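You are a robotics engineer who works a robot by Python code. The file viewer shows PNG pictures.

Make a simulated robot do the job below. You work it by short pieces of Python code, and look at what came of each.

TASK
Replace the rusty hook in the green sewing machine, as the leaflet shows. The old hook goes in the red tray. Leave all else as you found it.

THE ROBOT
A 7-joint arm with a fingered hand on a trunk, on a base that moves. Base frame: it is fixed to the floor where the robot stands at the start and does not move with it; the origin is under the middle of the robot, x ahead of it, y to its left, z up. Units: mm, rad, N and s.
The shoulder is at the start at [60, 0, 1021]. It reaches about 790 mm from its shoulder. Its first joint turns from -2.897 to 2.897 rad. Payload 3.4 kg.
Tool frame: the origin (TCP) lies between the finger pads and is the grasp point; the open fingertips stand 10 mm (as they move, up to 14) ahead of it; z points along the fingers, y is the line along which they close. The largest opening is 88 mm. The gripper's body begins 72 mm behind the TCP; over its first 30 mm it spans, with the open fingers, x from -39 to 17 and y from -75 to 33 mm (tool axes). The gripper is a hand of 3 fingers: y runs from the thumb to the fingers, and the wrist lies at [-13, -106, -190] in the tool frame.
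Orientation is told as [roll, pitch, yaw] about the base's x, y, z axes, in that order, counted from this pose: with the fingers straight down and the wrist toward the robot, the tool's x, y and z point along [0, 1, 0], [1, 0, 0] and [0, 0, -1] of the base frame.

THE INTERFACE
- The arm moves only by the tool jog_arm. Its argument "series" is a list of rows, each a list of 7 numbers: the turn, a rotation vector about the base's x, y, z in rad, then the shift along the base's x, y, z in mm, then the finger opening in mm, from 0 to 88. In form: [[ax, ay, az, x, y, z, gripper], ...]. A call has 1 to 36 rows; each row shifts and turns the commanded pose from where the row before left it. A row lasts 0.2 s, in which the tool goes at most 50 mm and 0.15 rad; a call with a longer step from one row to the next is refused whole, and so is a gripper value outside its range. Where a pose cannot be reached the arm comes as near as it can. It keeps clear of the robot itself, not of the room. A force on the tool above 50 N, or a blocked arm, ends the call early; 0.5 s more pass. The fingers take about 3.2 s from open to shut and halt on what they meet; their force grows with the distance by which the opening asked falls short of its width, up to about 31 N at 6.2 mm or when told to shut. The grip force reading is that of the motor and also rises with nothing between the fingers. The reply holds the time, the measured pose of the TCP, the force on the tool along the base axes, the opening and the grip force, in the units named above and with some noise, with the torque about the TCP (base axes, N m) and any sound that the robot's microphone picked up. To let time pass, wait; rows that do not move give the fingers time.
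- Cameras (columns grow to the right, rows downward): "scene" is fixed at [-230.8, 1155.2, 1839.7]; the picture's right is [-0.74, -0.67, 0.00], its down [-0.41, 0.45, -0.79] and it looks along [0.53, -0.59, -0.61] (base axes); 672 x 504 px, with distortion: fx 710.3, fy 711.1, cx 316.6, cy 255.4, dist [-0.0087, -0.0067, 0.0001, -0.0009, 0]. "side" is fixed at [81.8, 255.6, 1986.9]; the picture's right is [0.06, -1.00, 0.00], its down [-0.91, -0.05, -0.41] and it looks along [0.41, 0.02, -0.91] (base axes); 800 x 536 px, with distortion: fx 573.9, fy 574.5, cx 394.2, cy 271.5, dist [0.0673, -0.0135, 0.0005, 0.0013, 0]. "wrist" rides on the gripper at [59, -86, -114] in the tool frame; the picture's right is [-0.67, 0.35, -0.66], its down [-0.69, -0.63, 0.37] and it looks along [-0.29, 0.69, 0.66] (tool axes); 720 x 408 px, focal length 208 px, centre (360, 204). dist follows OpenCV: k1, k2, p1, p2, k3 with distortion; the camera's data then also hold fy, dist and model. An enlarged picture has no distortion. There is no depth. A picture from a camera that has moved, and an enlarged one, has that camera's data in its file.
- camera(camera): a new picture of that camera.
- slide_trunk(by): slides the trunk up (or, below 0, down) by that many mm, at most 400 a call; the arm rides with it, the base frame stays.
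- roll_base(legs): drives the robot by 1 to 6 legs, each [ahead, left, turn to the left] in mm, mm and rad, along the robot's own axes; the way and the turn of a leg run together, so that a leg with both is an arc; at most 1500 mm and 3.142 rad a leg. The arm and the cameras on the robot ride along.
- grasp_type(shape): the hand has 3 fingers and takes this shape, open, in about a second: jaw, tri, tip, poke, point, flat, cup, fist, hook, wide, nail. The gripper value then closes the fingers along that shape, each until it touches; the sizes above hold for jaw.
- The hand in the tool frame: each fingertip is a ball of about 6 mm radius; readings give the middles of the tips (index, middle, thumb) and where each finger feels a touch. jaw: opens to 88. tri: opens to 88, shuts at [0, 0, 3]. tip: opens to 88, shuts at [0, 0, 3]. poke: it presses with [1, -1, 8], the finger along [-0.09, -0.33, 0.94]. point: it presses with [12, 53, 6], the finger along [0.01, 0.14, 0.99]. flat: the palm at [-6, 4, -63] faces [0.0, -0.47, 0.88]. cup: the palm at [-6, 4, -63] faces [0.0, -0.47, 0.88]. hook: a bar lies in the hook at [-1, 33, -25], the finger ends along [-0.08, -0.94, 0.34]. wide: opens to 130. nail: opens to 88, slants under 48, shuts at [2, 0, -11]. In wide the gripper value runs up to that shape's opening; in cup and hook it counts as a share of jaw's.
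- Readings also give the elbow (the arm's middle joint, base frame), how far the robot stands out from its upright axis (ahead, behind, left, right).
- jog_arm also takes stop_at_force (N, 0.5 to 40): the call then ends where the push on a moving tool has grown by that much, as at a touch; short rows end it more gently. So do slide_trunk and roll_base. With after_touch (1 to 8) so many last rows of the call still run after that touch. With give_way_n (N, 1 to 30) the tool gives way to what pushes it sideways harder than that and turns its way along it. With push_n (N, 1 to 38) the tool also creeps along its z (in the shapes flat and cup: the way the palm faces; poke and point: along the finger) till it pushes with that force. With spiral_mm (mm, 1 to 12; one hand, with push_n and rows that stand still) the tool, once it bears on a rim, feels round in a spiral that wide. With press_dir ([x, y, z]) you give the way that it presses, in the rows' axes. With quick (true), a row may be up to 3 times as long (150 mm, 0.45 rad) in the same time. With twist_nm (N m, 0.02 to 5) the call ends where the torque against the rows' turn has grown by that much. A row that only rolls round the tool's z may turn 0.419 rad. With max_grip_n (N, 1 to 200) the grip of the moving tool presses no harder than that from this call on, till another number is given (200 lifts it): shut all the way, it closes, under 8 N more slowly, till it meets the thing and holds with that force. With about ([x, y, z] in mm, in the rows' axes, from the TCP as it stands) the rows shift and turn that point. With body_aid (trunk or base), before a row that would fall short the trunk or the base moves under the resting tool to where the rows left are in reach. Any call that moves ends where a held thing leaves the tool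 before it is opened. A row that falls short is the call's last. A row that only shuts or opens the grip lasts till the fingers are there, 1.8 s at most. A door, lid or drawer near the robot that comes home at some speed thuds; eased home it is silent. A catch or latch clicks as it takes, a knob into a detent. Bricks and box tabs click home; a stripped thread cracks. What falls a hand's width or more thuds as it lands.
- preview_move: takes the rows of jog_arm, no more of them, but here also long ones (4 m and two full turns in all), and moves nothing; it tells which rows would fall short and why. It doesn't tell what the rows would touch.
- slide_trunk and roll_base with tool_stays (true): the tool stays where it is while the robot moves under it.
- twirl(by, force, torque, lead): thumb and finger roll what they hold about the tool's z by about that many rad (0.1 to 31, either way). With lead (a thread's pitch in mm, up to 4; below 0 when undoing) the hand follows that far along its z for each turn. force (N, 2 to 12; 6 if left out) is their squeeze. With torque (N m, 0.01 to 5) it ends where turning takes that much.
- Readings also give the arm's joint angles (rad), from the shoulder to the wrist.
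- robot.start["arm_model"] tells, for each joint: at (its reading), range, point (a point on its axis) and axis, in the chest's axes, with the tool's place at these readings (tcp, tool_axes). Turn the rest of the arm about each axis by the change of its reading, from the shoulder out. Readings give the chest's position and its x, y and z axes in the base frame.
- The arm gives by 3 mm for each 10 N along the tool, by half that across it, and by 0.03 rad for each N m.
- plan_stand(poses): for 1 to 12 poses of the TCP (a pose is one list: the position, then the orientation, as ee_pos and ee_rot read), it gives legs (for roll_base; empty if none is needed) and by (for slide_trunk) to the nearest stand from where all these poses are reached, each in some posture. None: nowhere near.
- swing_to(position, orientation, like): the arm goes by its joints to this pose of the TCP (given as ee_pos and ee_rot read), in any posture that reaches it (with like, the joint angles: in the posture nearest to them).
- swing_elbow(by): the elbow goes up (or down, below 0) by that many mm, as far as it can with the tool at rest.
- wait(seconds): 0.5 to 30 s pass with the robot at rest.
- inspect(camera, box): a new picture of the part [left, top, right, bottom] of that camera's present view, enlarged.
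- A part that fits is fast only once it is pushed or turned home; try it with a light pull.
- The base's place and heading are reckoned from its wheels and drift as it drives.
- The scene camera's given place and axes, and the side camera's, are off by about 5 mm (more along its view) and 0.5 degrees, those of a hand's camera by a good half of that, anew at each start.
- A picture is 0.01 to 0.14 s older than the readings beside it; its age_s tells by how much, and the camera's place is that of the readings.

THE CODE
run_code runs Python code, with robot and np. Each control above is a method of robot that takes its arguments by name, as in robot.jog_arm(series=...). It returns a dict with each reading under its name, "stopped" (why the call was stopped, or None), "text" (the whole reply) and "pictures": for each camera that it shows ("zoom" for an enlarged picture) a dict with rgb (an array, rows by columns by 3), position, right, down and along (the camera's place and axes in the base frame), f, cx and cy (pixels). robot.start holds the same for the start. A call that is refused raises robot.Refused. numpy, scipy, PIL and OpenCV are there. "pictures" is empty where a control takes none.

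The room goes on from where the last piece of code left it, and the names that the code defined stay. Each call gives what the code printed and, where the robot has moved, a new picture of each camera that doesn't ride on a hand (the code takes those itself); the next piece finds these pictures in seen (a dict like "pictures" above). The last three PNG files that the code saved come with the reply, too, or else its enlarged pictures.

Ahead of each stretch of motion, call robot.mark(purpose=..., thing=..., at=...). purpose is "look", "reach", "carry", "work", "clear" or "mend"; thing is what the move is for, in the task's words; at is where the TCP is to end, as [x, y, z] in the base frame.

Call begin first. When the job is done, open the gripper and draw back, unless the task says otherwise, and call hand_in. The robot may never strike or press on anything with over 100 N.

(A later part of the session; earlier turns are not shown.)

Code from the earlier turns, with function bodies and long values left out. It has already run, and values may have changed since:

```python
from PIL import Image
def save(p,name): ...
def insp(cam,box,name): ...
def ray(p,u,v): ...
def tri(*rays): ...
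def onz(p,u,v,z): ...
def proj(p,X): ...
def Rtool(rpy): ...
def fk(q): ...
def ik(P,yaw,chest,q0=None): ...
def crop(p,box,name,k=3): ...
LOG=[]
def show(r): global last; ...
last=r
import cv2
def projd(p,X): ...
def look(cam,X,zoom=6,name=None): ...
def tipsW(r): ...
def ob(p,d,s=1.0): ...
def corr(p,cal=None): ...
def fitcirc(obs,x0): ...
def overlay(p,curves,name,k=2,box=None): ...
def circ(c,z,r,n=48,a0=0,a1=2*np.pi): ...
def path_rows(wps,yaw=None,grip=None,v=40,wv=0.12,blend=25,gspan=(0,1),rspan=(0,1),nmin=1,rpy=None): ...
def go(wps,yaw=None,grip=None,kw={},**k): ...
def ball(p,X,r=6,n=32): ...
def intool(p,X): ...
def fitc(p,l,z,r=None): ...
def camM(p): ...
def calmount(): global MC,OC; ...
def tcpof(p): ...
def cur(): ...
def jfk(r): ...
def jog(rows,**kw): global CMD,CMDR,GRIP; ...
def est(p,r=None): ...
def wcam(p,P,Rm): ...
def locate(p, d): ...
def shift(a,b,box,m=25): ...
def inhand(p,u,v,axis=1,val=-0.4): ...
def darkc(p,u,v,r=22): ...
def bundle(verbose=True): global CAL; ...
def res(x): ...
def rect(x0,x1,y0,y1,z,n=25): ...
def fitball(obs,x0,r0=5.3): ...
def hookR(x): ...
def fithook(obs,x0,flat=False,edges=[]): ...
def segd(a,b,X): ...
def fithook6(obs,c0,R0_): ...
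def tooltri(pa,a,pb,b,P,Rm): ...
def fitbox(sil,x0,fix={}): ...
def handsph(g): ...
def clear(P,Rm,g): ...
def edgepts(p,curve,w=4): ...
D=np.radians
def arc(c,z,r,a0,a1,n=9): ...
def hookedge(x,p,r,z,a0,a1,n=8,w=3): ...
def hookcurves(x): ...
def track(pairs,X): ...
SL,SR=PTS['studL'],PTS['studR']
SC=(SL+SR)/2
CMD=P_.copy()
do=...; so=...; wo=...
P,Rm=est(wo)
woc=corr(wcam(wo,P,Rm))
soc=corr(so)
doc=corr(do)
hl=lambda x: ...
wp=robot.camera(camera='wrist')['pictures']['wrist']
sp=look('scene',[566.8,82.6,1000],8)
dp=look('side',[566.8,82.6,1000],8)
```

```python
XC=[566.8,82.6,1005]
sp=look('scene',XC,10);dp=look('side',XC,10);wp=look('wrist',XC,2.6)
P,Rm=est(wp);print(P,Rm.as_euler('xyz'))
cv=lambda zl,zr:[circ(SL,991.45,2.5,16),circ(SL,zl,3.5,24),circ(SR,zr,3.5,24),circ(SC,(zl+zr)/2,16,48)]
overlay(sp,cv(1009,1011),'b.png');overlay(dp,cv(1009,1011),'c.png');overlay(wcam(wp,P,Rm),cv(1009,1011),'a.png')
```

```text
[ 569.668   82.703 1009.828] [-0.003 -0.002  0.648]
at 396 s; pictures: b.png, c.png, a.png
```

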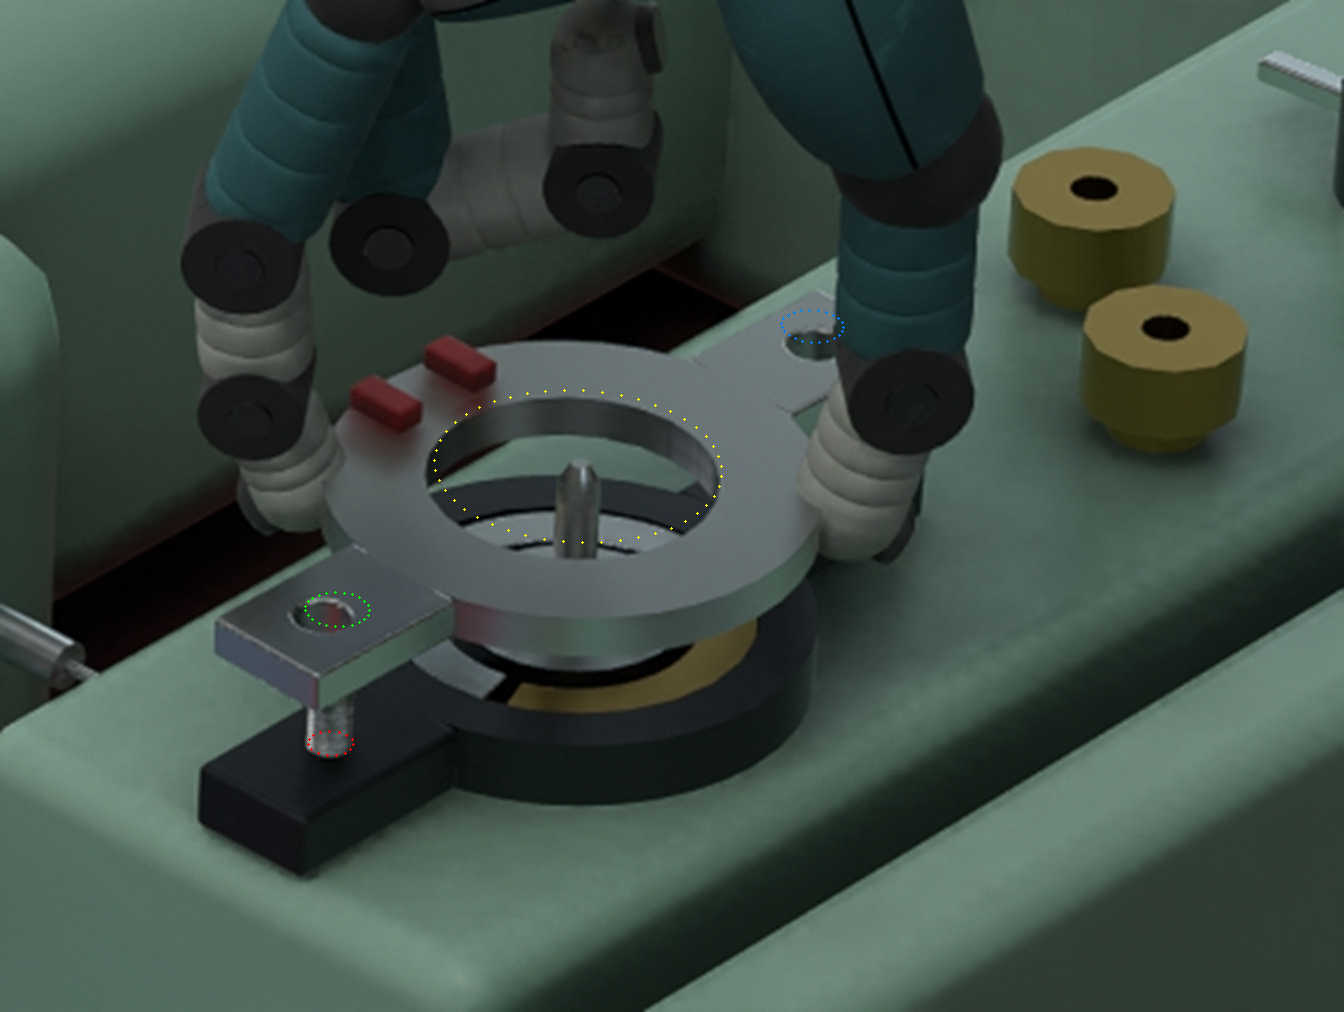

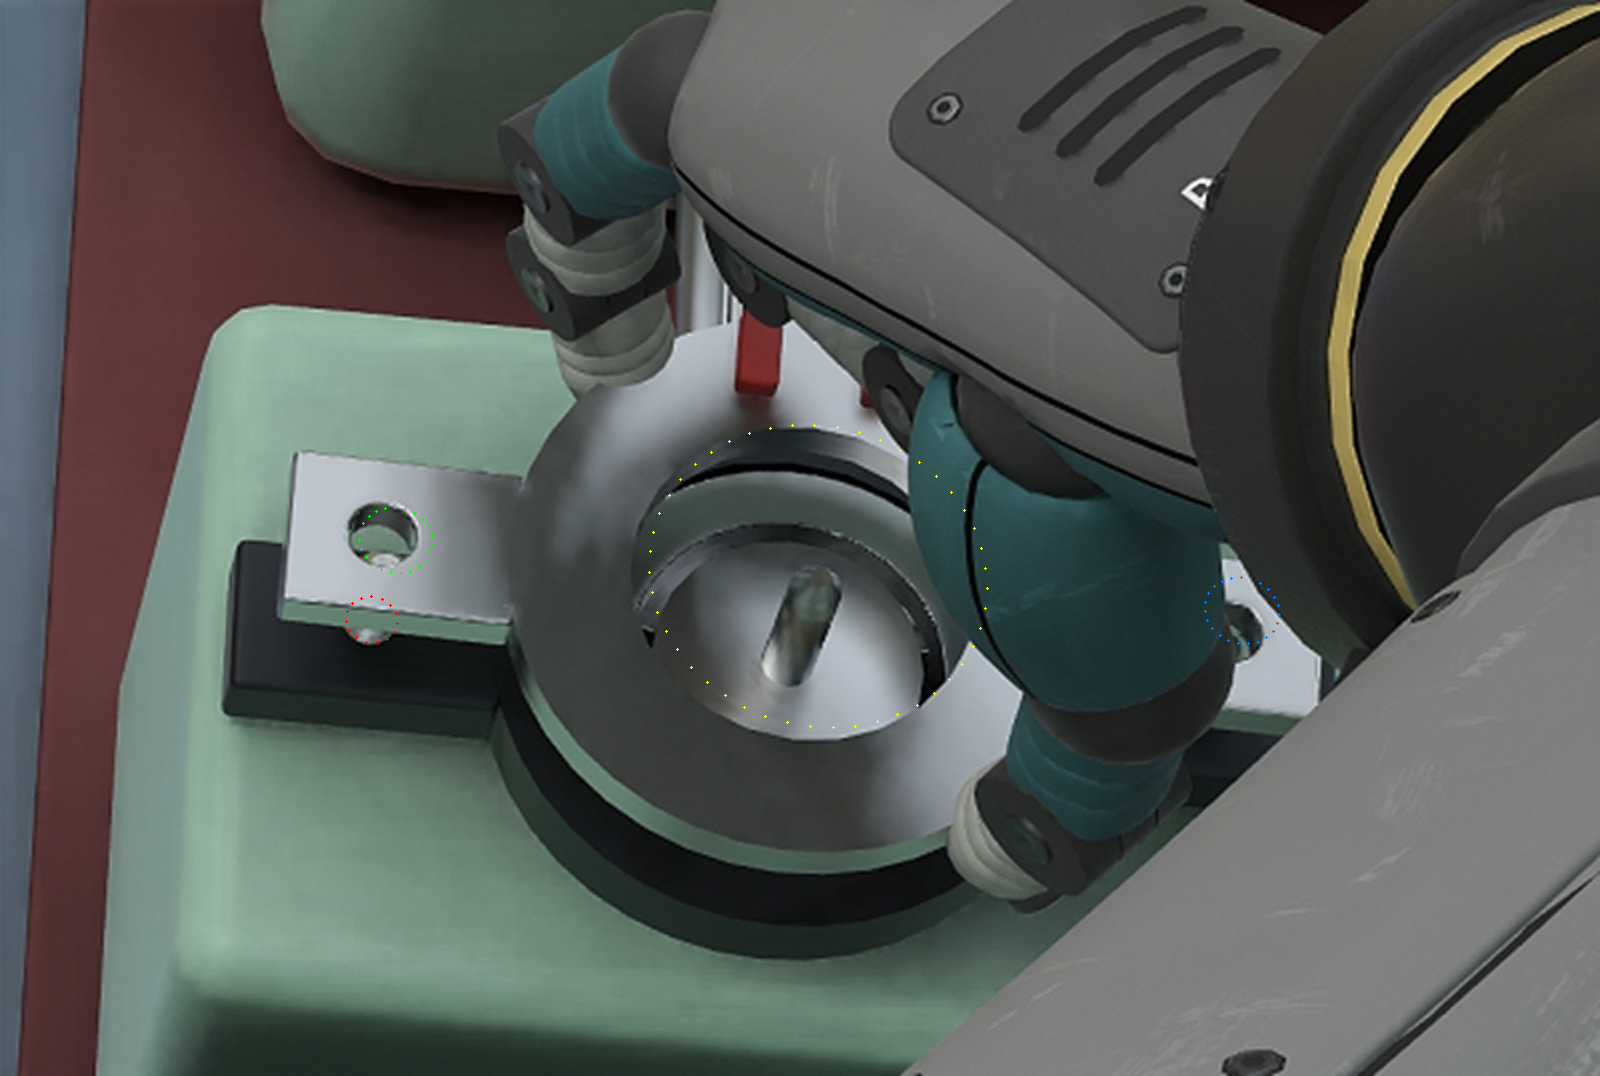

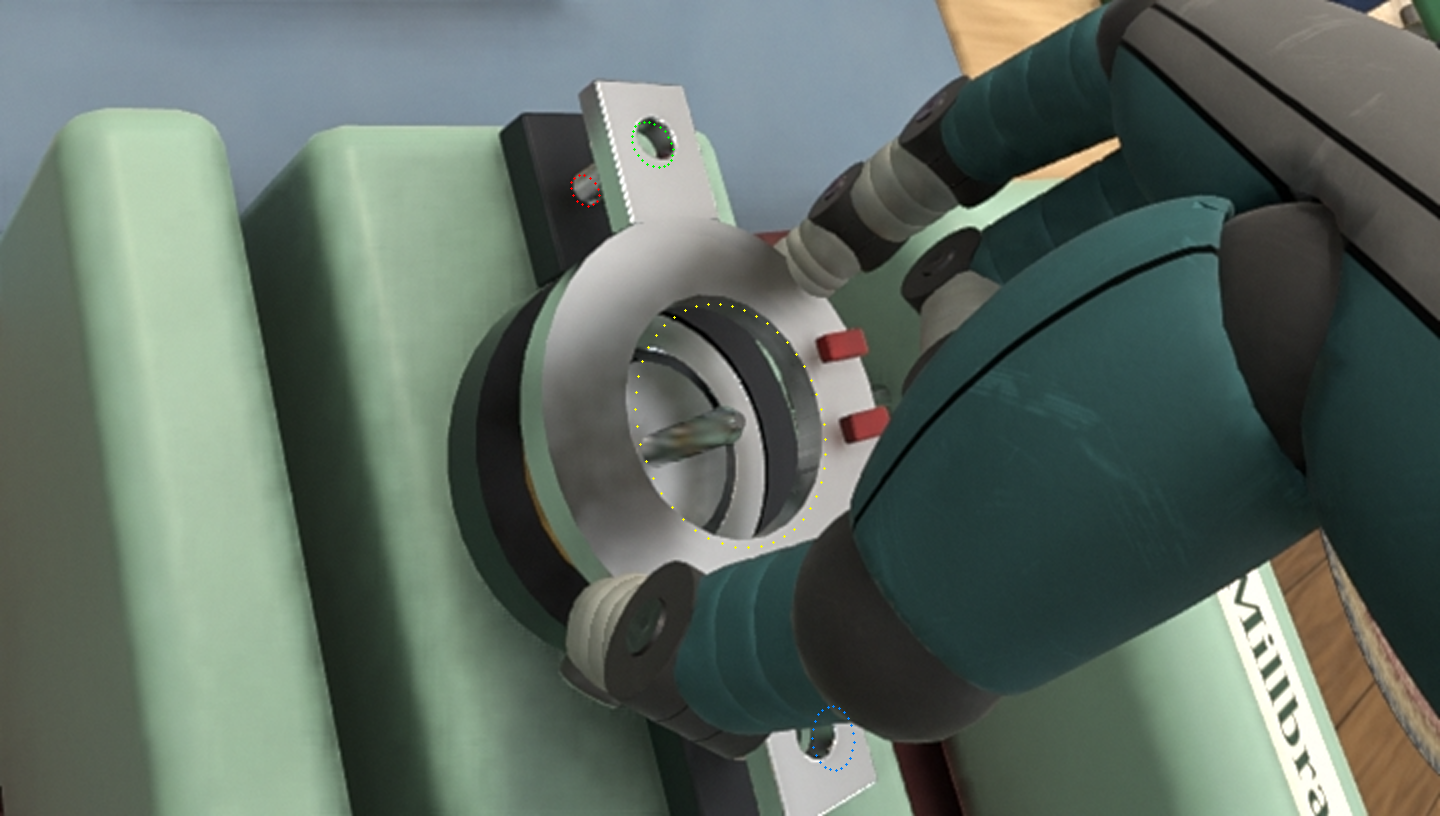

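```python
wpc=corr(wcam(wp,P,Rm));spc=corr(sp);dpc=corr(dp)
a_=tri(ray(spc,*hl((323,615))),ray(dpc,*hl((383,535))),ray(wpc,*hl((655,138))));print(a_)
print(tri(ray(spc,*hl((323,615))),ray(dpc,*hl((383,535)))))
b_=tri(ray(spc,*hl((815,343))),ray(dpc,*hl((1229,631))),ray(wpc,*hl((815,730))));print(b_)
print(tri(ray(spc,*hl((815,343))),ray(dpc,*hl((1229,631)))))
print('centre',tri(ray(spc,*hl((573,478))),ray(dpc,*hl((804,584))),ray(wpc,*hl((725,417)))))
print('c1',tri(ray(spc,*hl((216,622))),ray(dpc,*hl((296,451))),ray(wpc,*hl((682,87)))))
print('c2',tri(ray(spc,*hl((317,678))),ray(dpc,*hl((284,597))),ray(wpc,*hl((595,82)))))
print(a_[0]-SL,b_[0]-SR,np.linalg.norm(a_[0]-b_[0]))
```

```text
(array([ 569.952,  123.279, 1008.507]), [0.07770354487832874, 0.22451812118617961, 0.21705113119147346])
(array([ 569.869,  123.306, 1008.435]), [0.12634626037768504, 0.12634626037752603])
(array([ 563.321,   43.722, 1010.072]), [0.09122548571233749, 0.3286699622678619, 0.29521691837540054])
(array([ 563.453,   43.418, 1009.869]), [0.15333806612167034, 0.1533380661216587])
centre (array([ 566.554,   83.306, 1008.868]), [0.2766824360646694, 0.051278797858550836, 0.26110810142272817])
c1 (array([ 578.707,  131.391, 1007.852]), [0.2364718411581455, 0.16537217159687798, 0.39233177812248604])
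c2 (array([ 563.273,  132.535, 1007.627]), [0.06243126280212702, 0.21813800023418808, 0.2740630755890915])
[1.    1.086 5.63 ] [-1.603  1.354  7.224] 79.84842443561085
at 396 s; pictures: none, as the robot has not moved
```

```python
for L in LOG[-5:]:
    print({k:(np.round(v,3).tolist() if isinstance(v,(np.ndarray,float)) else v) for k,v in L.items() if k not in('text','pictures')})
print(last['text'])
```

```text
{'stopped': None, 'clock': 389.2, 'ee_pos': [659.7, 267.8, 905.0], 'ee_rot': [-0.001, -0.001, 0.75], 'force': [-0.5, 0.2, -0.8], 'torque': [-0.01, 0.0, 0.01], 'finger_gap': 64.9, 'gripper_force': 0.1, 'shape': 'tip', 'fingertips': [[0.3, 39.5, 3.5], [-7.1, -2.5, -40.0], [-0.2, -38.7, 2.0]], 'joint angles': [0.862, 0.302, 0.988, 2.105, 0.408, 0.387, -1.047], 'elbow': [340.8, 113.7, 1265.7], "joints allow a turn about the tool's z of": [0.349, -2.967], 'trunk travel left (down, up)': [-494.0, 96.0], 'robot x, y, heading': [193.5, 172.9, 0.006], 'stands out': [505.0, 273.0, 264.0, 280.0], 'chest position': [195.0, 169.1, 1021.6], 'chest axes': [[1.0, 0.0066, 0.0003], [-0.0066, 1.0, -0.0005], [-0.0003, 0.0005, 1.0]], 'cmd': [660.638, 269.243, 905.3]}
{'stopped': None, 'clock': 390.7, 'ee_pos': [659.9, 267.9, 905.2], 'ee_rot': [-0.001, -0.001, 0.75], 'force': [0.3, -1.0, 0.3], 'mean force': [0.07, 0.03, 0.25], 'torque': [-0.01, 0.0, 0.01], 'finger_gap': 49.1, 'gripper_force': 10.1, 'shape': 'tip', 'fingertips': [[0.2, 28.9, 4.1], [-7.5, -3.1, -45.2], [-0.9, -32.2, 3.1]], 'touch': [[0.3, 26.8, 3.4], None, [0.3, -27.4, 2.6]], 'joint angles': [0.864, 0.302, 0.99, 2.103, 0.41, 0.387, -1.047], 'elbow': [340.8, 113.7, 1265.7], "joints allow a turn about the tool's z of": [0.349, -2.967], 'trunk travel left (down, up)': [-494.0, 96.0], 'robot x, y, heading': [193.5, 172.9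, 0.006], 'stands out': [504.0, 273.0, 264.0, 280.0], 'chest position': [195.0, 169.1, 1021.6], 'chest axes': [[1.0, 0.0066, 0.0003], [-0.0066, 1.0, -0.0005], [-0.0003, 0.0005, 1.0]], 'cmd': [660.638, 269.243, 905.3]}
{'stopped': None, 'clock': 392.1, 'ee_pos': [660.7, 270.4, 930.4], 'ee_rot': [-0.001, -0.001, 0.75], 'force': [0.0, -0.4, -0.4], 'torque': [0.02, -0.03, 0.02], 'finger_gap': 48.8, 'gripper_force': 10.5, 'shape': 'tip', 'fingertips': [[-1.0, 29.1, 3.2], [-7.5, -2.5, -48.5], [-0.9, -32.2, 3.1]], 'touch': [[-1.1, 26.1, 3.3], None, [0.2, -28.1, 2.6]], 'joint angles': [0.908, 0.229, 1.025, 2.075, 0.45, 0.469, -1.042], 'elbow': [325.2, 128.4, 1269.6], "joints allow a turn about the tool's z of": [0.349, -2.793], 'trunk travel left (down, up)': [-494.0, 96.0], 'robot x, y, heading': [193.5, 172.9, 0.006], 'stands out': [505.0, 273.0, 264.0, 280.0], 'chest position': [195.0, 169.2, 1021.6], 'chest axes': [[1.0, 0.0066, 0.0003], [-0.0066, 1.0, -0.0006], [-0.0003, 0.0006, 1.0]], 'cmd': [660.638, 269.243, 930.3]}
{'stopped': None, 'clock': 395.4, 'ee_pos': [565.7, 81.1, 1012.9], 'ee_rot': [0.001, -0.004, 0.668], 'force': [0.3, 0.0, -0.7], 'torque': [0.0, -0.02, 0.02], 'finger_gap': 48.1, 'gripper_force': 9.7, 'shape': 'tip', 'fingertips': [[0.1, 28.9, 3.1], [-7.5, -2.5, -48.5], [-1.3, -33.7, 2.7]], 'touch': [[0.0, 25.9, 3.1], None, [-0.9, -29.1, 2.0]], 'joint angles': [1.199, -0.222, 0.527, 2.126, 0.819, 1.176, -1.651], 'elbow': [260.6, 200.9, 1279.2], "joints allow a turn about the tool's z of": [4.189, -2.443], 'trunk travel left (down, up)': [-494.0, 96.0], 'robot x, y, heading': [193.5, 172.9, 0.006], 'stands out': [410.0, 273.0, 264.0, 280.0], 'chest position': [194.8, 169.0, 1021.5], 'chest axes': [[1.0, 0.0066, 0.0005], [-0.0066, 1.0, -0.0004], [-0.0005, 0.0004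, 1.0]], 'cmd': [567.776, 82.668, 1014.525]}
{'stopped': None, 'clock': 396.1, 'ee_pos': [569.8, 83.0, 1010.5], 'ee_rot': [-0.002, -0.003, 0.646], 'force': [-0.4, 0.5, -0.9], 'torque': [-0.01, -0.02, -0.01], 'finger_gap': 48.2, 'gripper_force': 10.1, 'shape': 'tip', 'fingertips': [[0.1, 28.9, 3.1], [-7.5, -2.5, -48.5], [-0.4, -32.0, 3.8]], 'touch': [[0.2, 26.7, 2.5], None, [1.8, -27.4, 3.2]], 'joint angles': [1.194, -0.222, 0.536, 2.138, 0.824, 1.145, -1.639], 'elbow': [260.6, 200.9, 1279.2], "joints allow a turn about the tool's z of": [4.189, -2.443], 'trunk travel left (down, up)': [-494.0, 96.0], 'robot x, y, heading': [193.5, 172.9, 0.006], 'stands out': [413.0, 273.0, 264.0, 280.0], 'chest position': [194.8, 169.0, 1021.5], 'chest axes': [[1.0, 0.0066, 0.0005], [-0.0066, 1.0, -0.0004], [-0.0005, 0.0004, 1.0]], 'cmd': [570.376, 83.868, 1010.025]}
clock: 396.1
ee_pos: [569.8, 83.0, 1010.5]
ee_rot: [-0.002, -0.003, 0.646]
force: [-0.4, 0.5, -0.9]
torque: [-0.01, -0.02, -0.01]
finger_gap: 48.2
gripper_force: 10.1
shape: tip
fingertips: [[0.1, 28.9, 3.1], [-7.5, -2.5, -48.5], [-0.4, -32.0, 3.8]]
touch: [[0.2, 26.7, 2.5], -, [1.8, -27.4, 3.2]]
joint angles: [1.194, -0.222, 0.536, 2.138, 0.824, 1.145, -1.639]
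elbow: [260.6, 200.9, 1279.2]
joints allow a turn about the tool's z of: [4.189, -2.443]
trunk travel left (down, up): [-494.0, 96.0]
robot x, y, heading: [193.5, 172.9, 0.006]
stands out: [413.0, 273.0, 264.0, 280.0]
chest position: [194.8, 169.0, 1021.5]
chest axes: [[1.0, 0.0066, 0.0005], [-0.0066, 1.0, -0.0004], [-0.0005, 0.0004, 1.0]]
at 396 s; pictures: none, as the robot has not moved
```

```python
r=jog([[0,0,D(1.2),0.2,-1.0,0,42],[0,0,0,0,0,-0.6,42]])
sp=look('scene',XC,10);dp=look('side',XC,10);wp=look('wrist',XC,2.6)
P,Rm=est(wp);print(P,Rm.as_euler('xyz'))
overlay(sp,cv(1008,1009.4),'b.png');overlay(dp,cv(1008,1009.4),'c.png');overlay(wcam(wp,P,Rm),cv(1008,1009.4),'a.png')
```

```text
clock: 396.9
ee_pos: [569.8, 83.0, 1008.7]
ee_rot: [-0.002, -0.001, 0.667]
force: [-0.4, 0.7, -1.0]
torque: [0.04, 0.01, 0.0]
finger_gap: 47.5
gripper_force: 10.0
shape: tip
fingertips: [[0.1, 28.9, 3.1], [-7.5, -2.5, -48.5], [0.0, -32.0, 1.7]]
touch: [[-0.1, 25.8, 2.7], -, [0.4, -27.8, 2.3]]
joint angles: [1.19, -0.208, 0.538, 2.131, 0.817, 1.148, -1.649]
joints allow a turn about the tool's z of: [4.189, -2.443]
CMD [ 570.58   82.87 1009.42] [0.0, 0.0, 0.6637] fk-cmd [0.71 1.15 0.34] [-0.0008, -0.0004, 0.6673] stopped None
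[ 570.01    82.8   1009.112] [-0.003 -0.001  0.666]
at 397 s; pictures: scene, side, b.png, c.png, a.png
```

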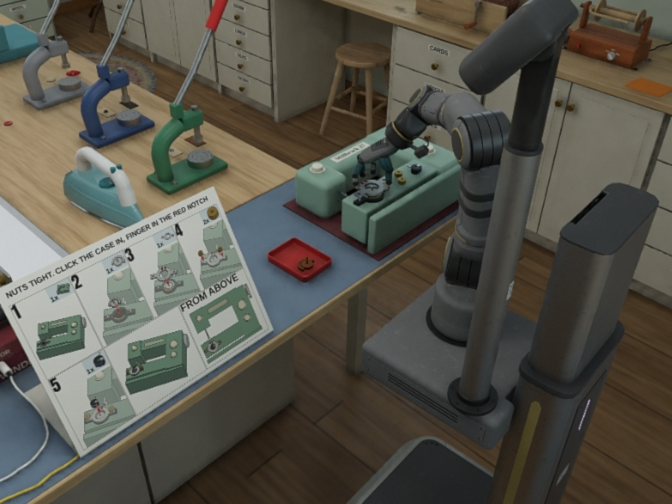

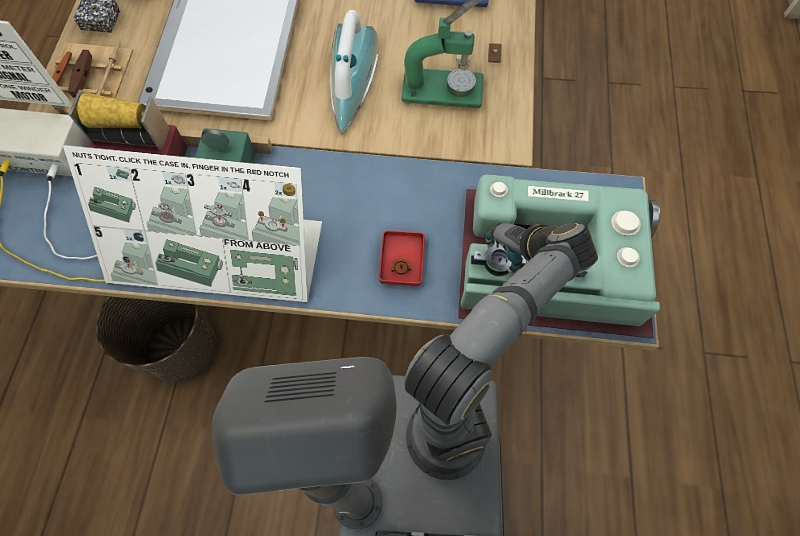

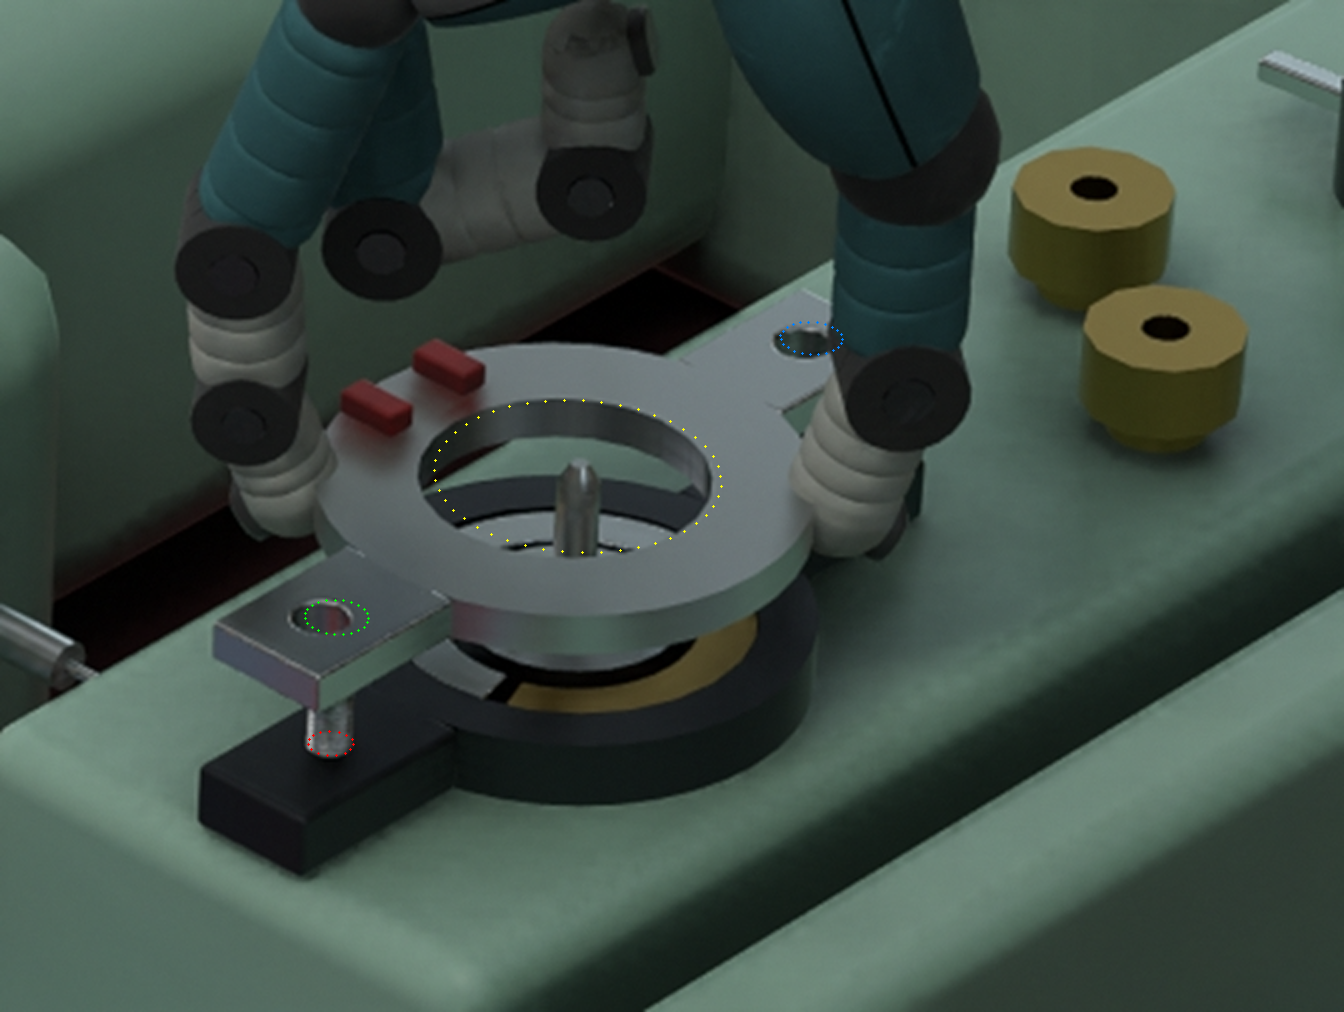

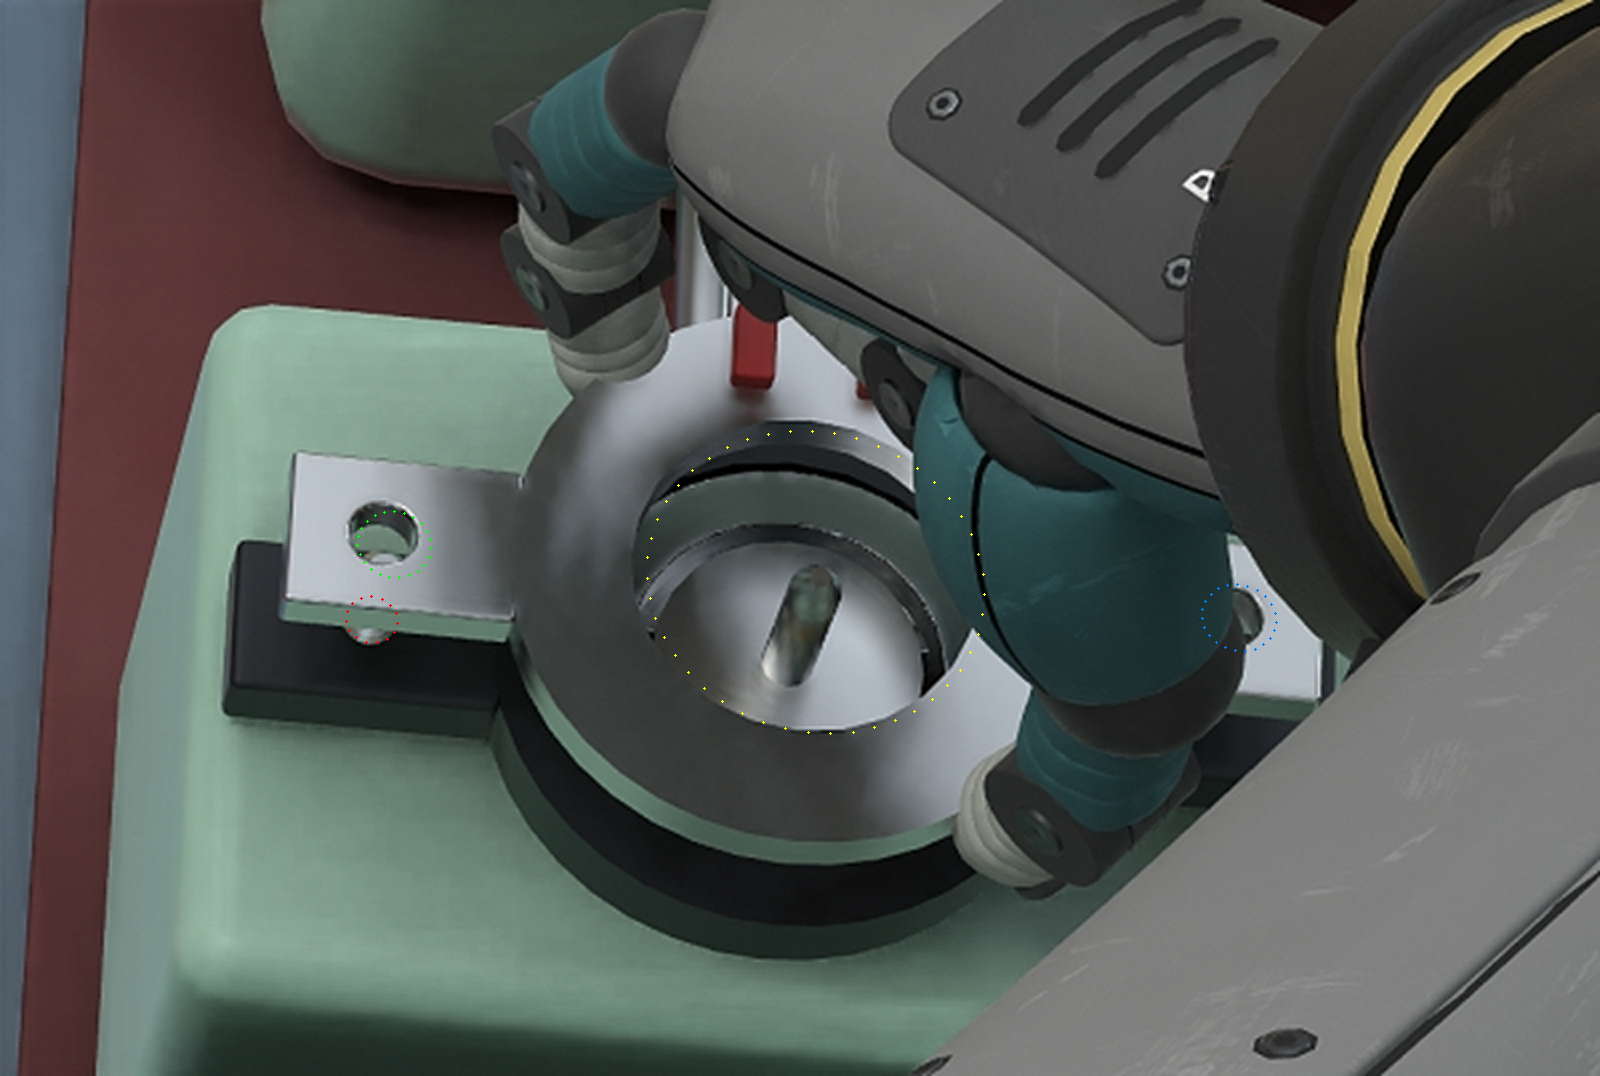

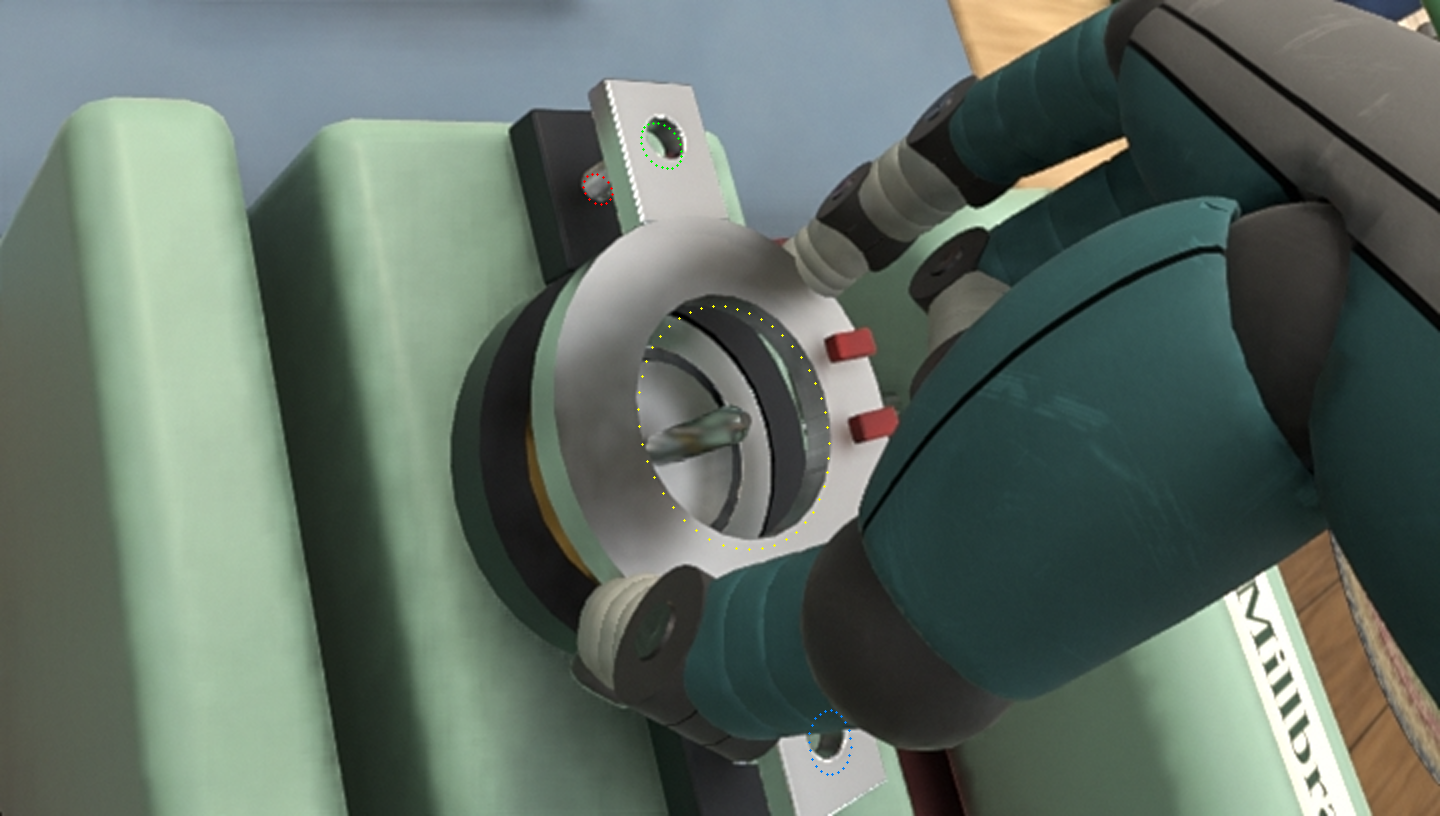

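```python
r=jog([[0,0,D(0.4),-0.8,-1.1,0,42],[0,0,0,0,0,-1,42],[0,0,0,0,0,-1.5,42],[0,0,0,0,0,-1.5,42],[0,0,0,0,0,-1.5,42]],stop_at_force=3)
sp=look('scene',XC,10);dp=look('side',XC,10);wp=look('wrist',XC,2.6)
P,Rm=est(wp);print(P,Rm.as_euler('xyz'))
overlay(sp,cv(1002.5,1004),'b.png');overlay(dp,cv(1002.5,1004),'c.png');overlay(wcam(wp,P,Rm),cv(1002.5,1004),'a.png')
```

```text
clock: 398.3
ee_pos: [569.6, 81.0, 1004.6]
ee_rot: [-0.002, 0.0, 0.676]
force: [-0.3, 0.5, -1.0]
torque: [-0.01, -0.02, 0.01]
finger_gap: 47.4
gripper_force: 10.2
shape: tip
fingertips: [[0.1, 28.9, 3.1], [-7.5, -2.5, -48.5], [0.0, -32.0, 1.7]]
touch: [[0.5, 26.0, 3.2], -, [-0.1, -28.3, 1.9]]
joint angles: [1.189, -0.199, 0.534, 2.14, 0.819, 1.14, -1.67]
joints allow a turn about the tool's z of: [4.363, -2.443]
CMD [ 569.78   81.77 1003.92] [0.0, 0.0, 0.6706] fk-cmd [0.68 0.88 1.32] [-0.0023, -0.0026, 0.6746] stopped None
[ 569.824   81.749 1004.562] [-0.003 -0.002  0.675]
at 398 s; pictures: scene, side, b.png, c.png, a.png
```

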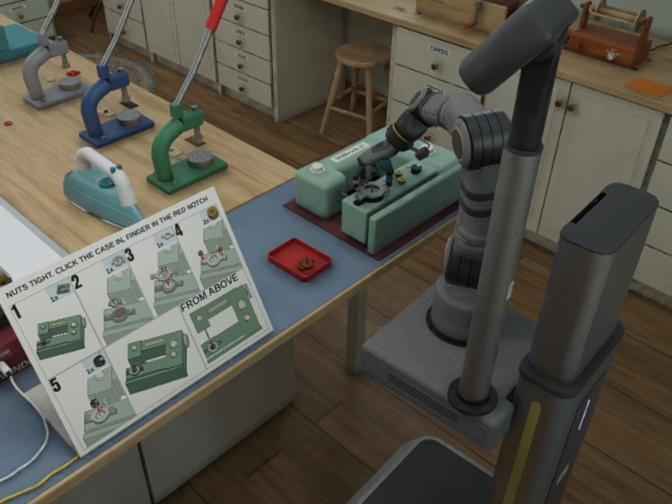

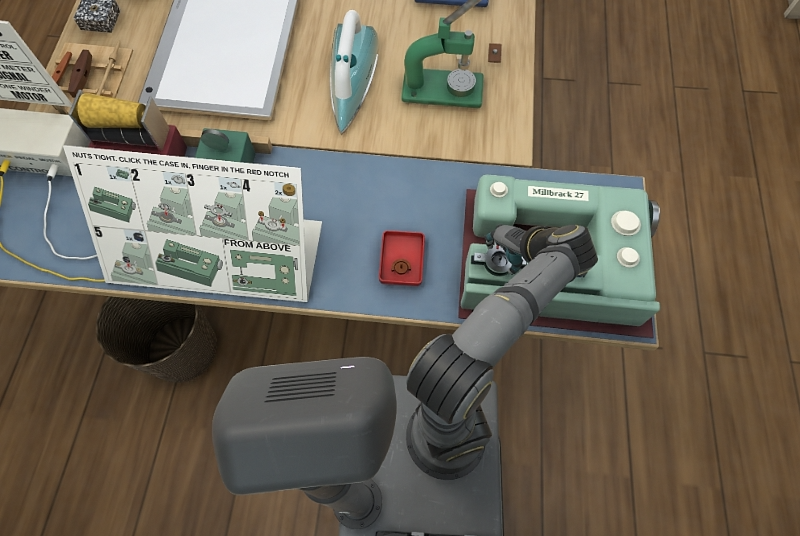

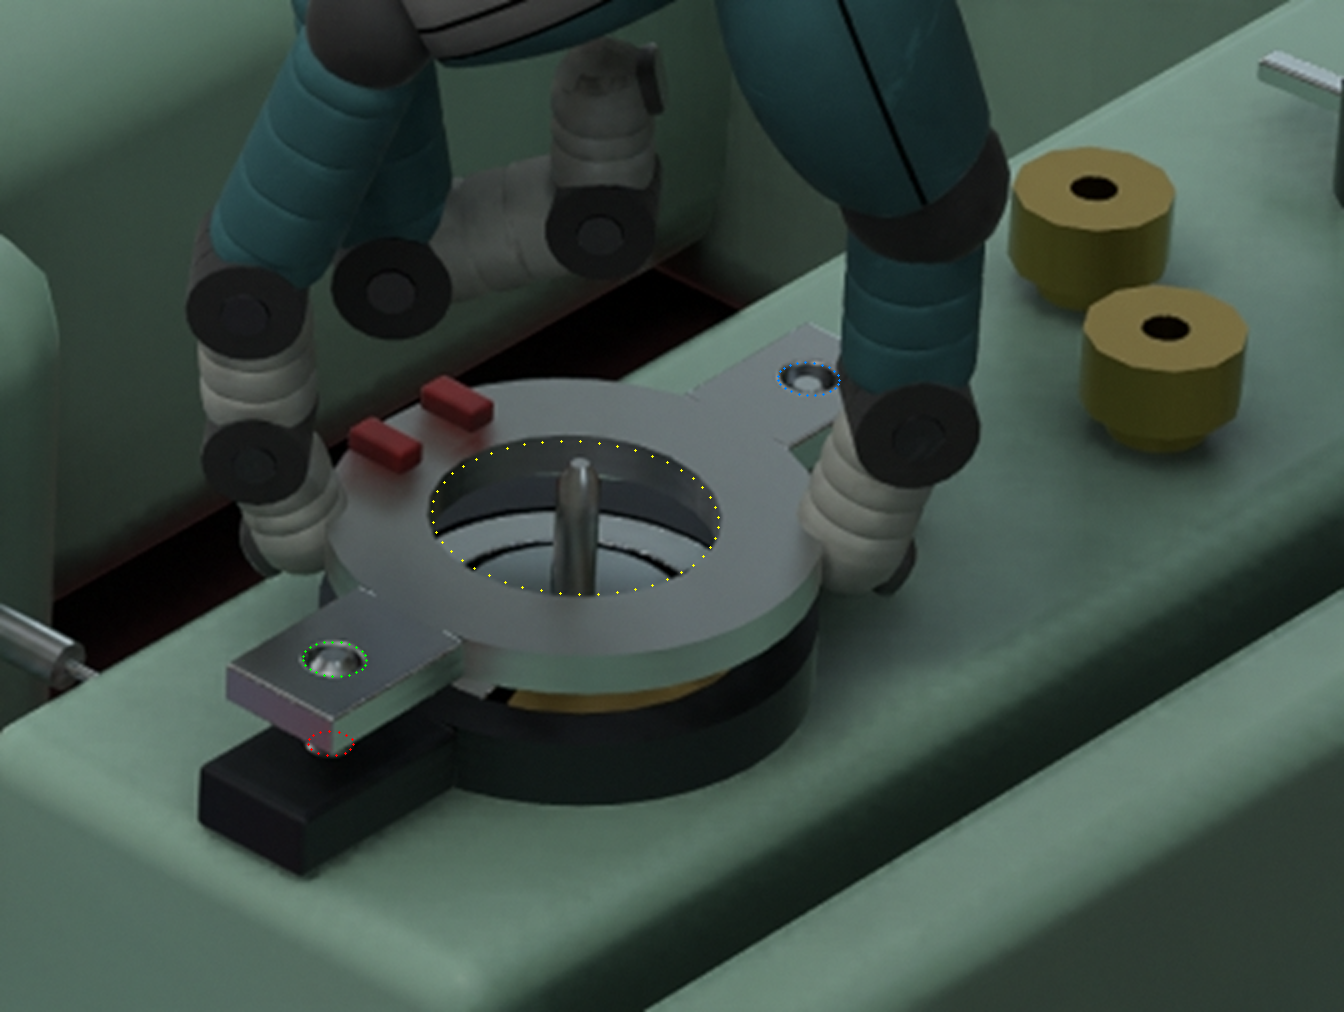

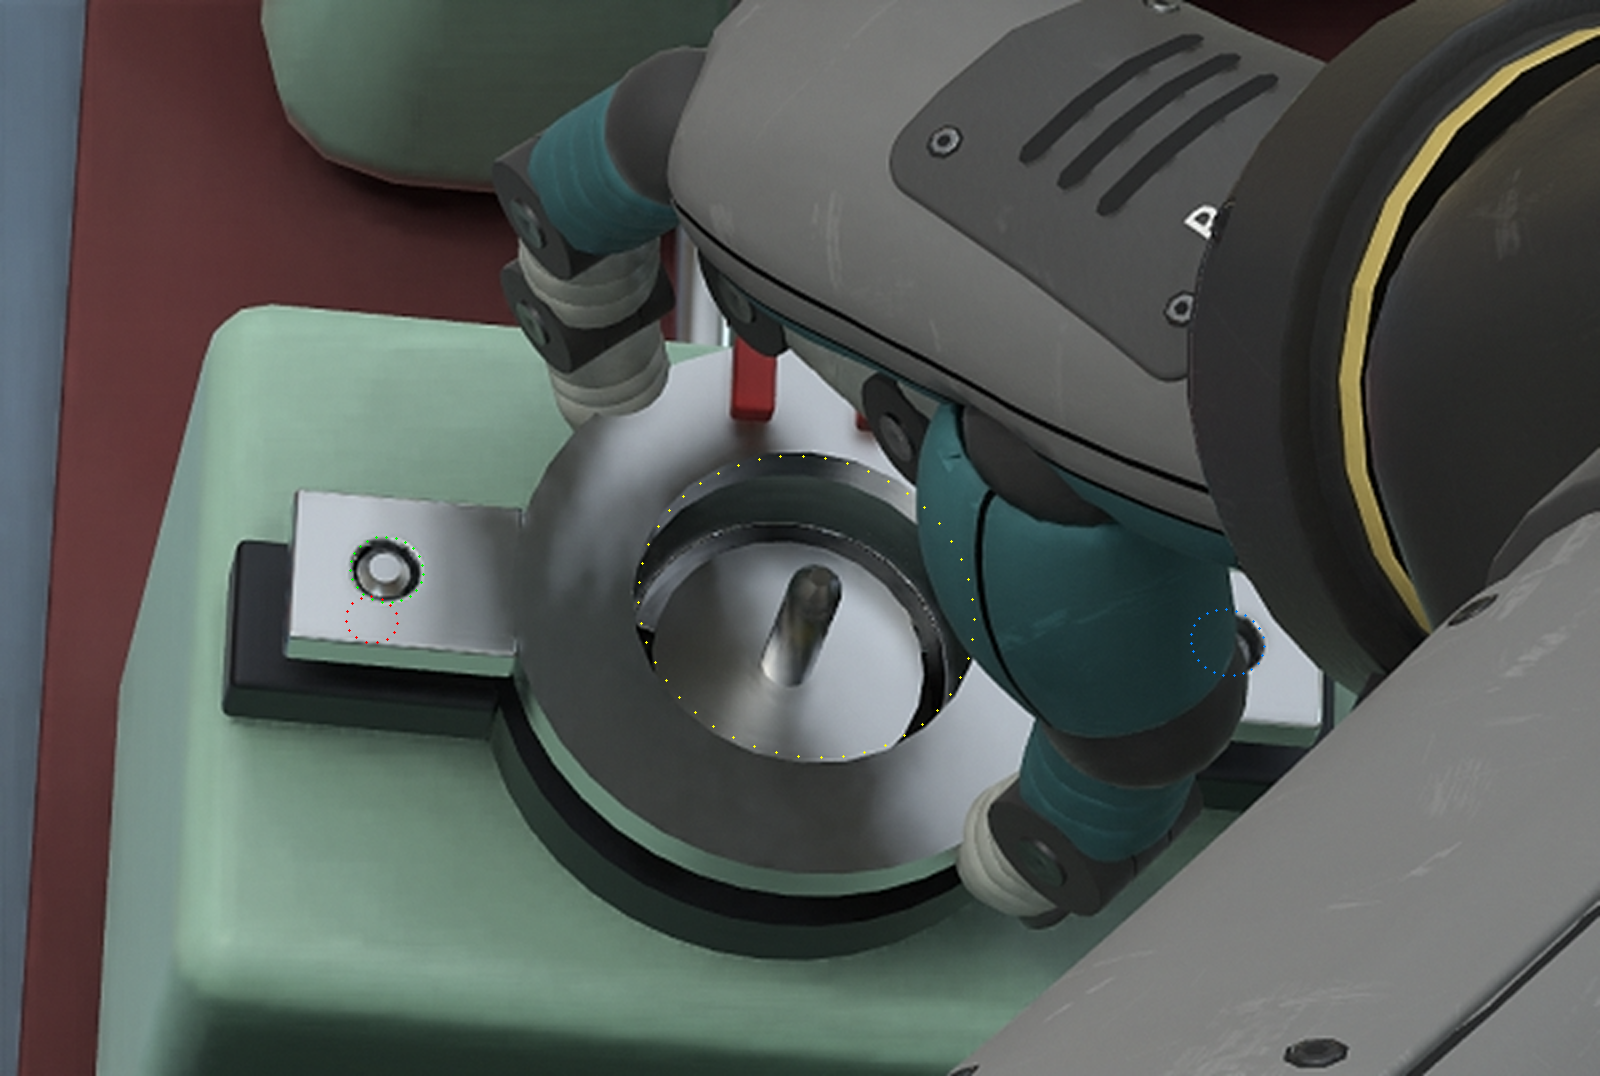

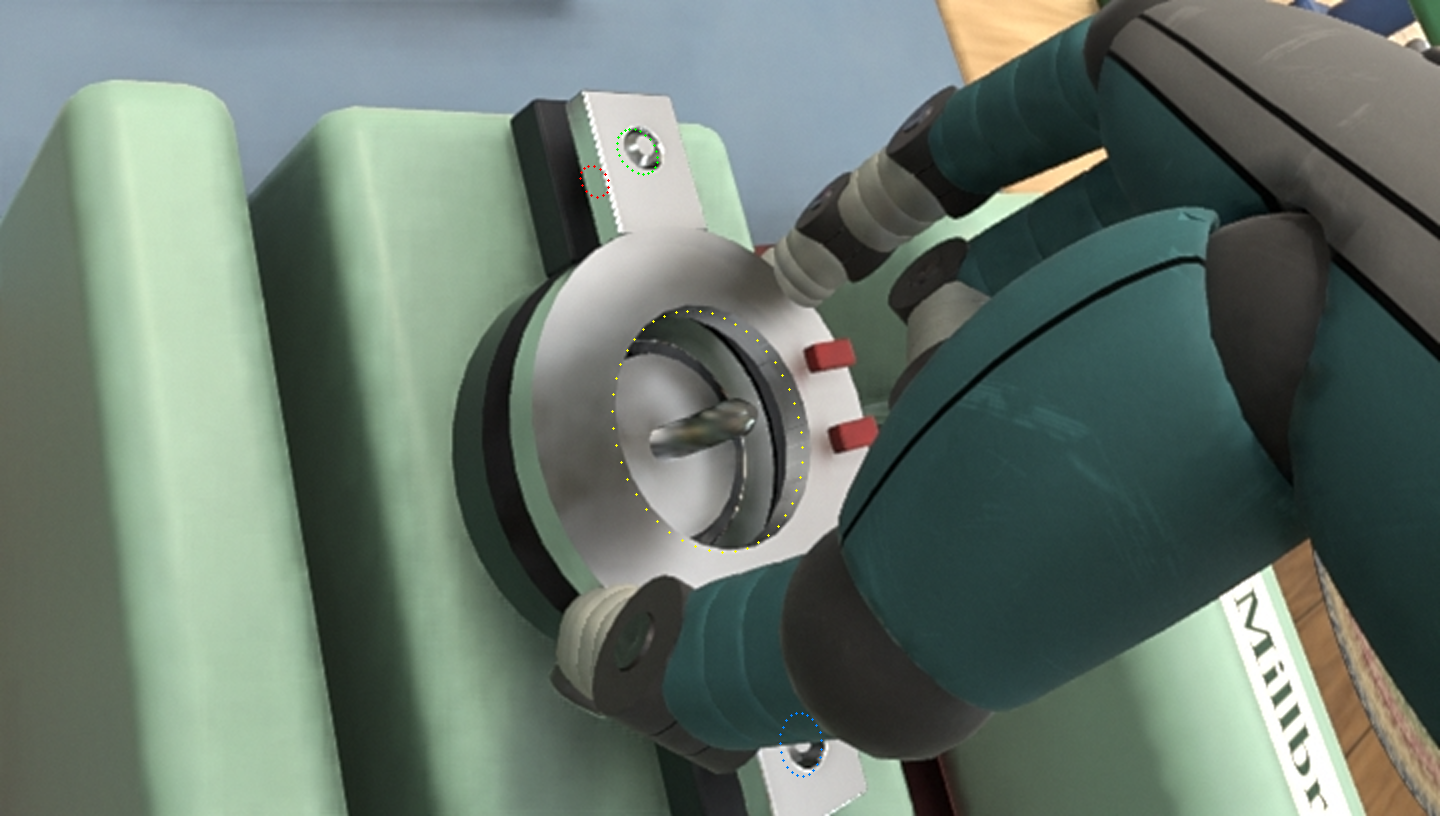

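```python
r=jog([[0,0,0,0,0,-2,42],[0,0,0,0,0,-2,42],[0,0,0,0,0,-1.5,42],[0,0,0,0,0,-1,42],[0,0,0,0,0,-0.8,42]],stop_at_force=3)
sp=look('scene',XC,10);dp=look('side',XC,10);wp=look('wrist',XC,2.6)
P,Rm=est(wp);print(P,Rm.as_euler('xyz'))
overlay(sp,cv(996.5,996.5),'b.png');overlay(dp,cv(996.5,996.5),'c.png');overlay(wcam(wp,P,Rm),cv(996.5,996.5),'a.png')
```

```text
clock: 400.2
ee_pos: [568.5, 81.0, 997.6]
ee_rot: [-0.002, -0.002, 0.672]
force: [0.1, 0.4, 0.5]
torque: [0.0, 0.0, -0.02]
finger_gap: 47.5
gripper_force: 9.7
shape: tip
fingertips: [[0.1, 28.9, 3.1], [-7.5, -2.5, -48.5], [0.0, -32.0, 1.7]]
touch: [[-0.6, 25.5, 3.5], -, [-0.4, -28.2, 2.9]]
joint angles: [1.185, -0.188, 0.532, 2.154, 0.82, 1.121, -1.682]
joints allow a turn about the tool's z of: [4.363, -2.618]
stopped in row 5: the force on the tool changed by as much as was asked; the commanded pose now lies on the row's line, as far along as the tool got
CMD [569.78  81.77 996.62] [0.0, 0.0, 0.6706] fk-cmd [0.05 0.11 1.83] [-0.0006, -0.0017, 0.6731] stopped stopped in row 5: the force on the tool changed by as much as was asked; the commanded pose now lies on the row's line, as far along as the tool got
[568.883  81.236 998.195] [-0.002 -0.003  0.673]
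at 400 s; pictures: scene, side, b.png, c.png, a.png
```

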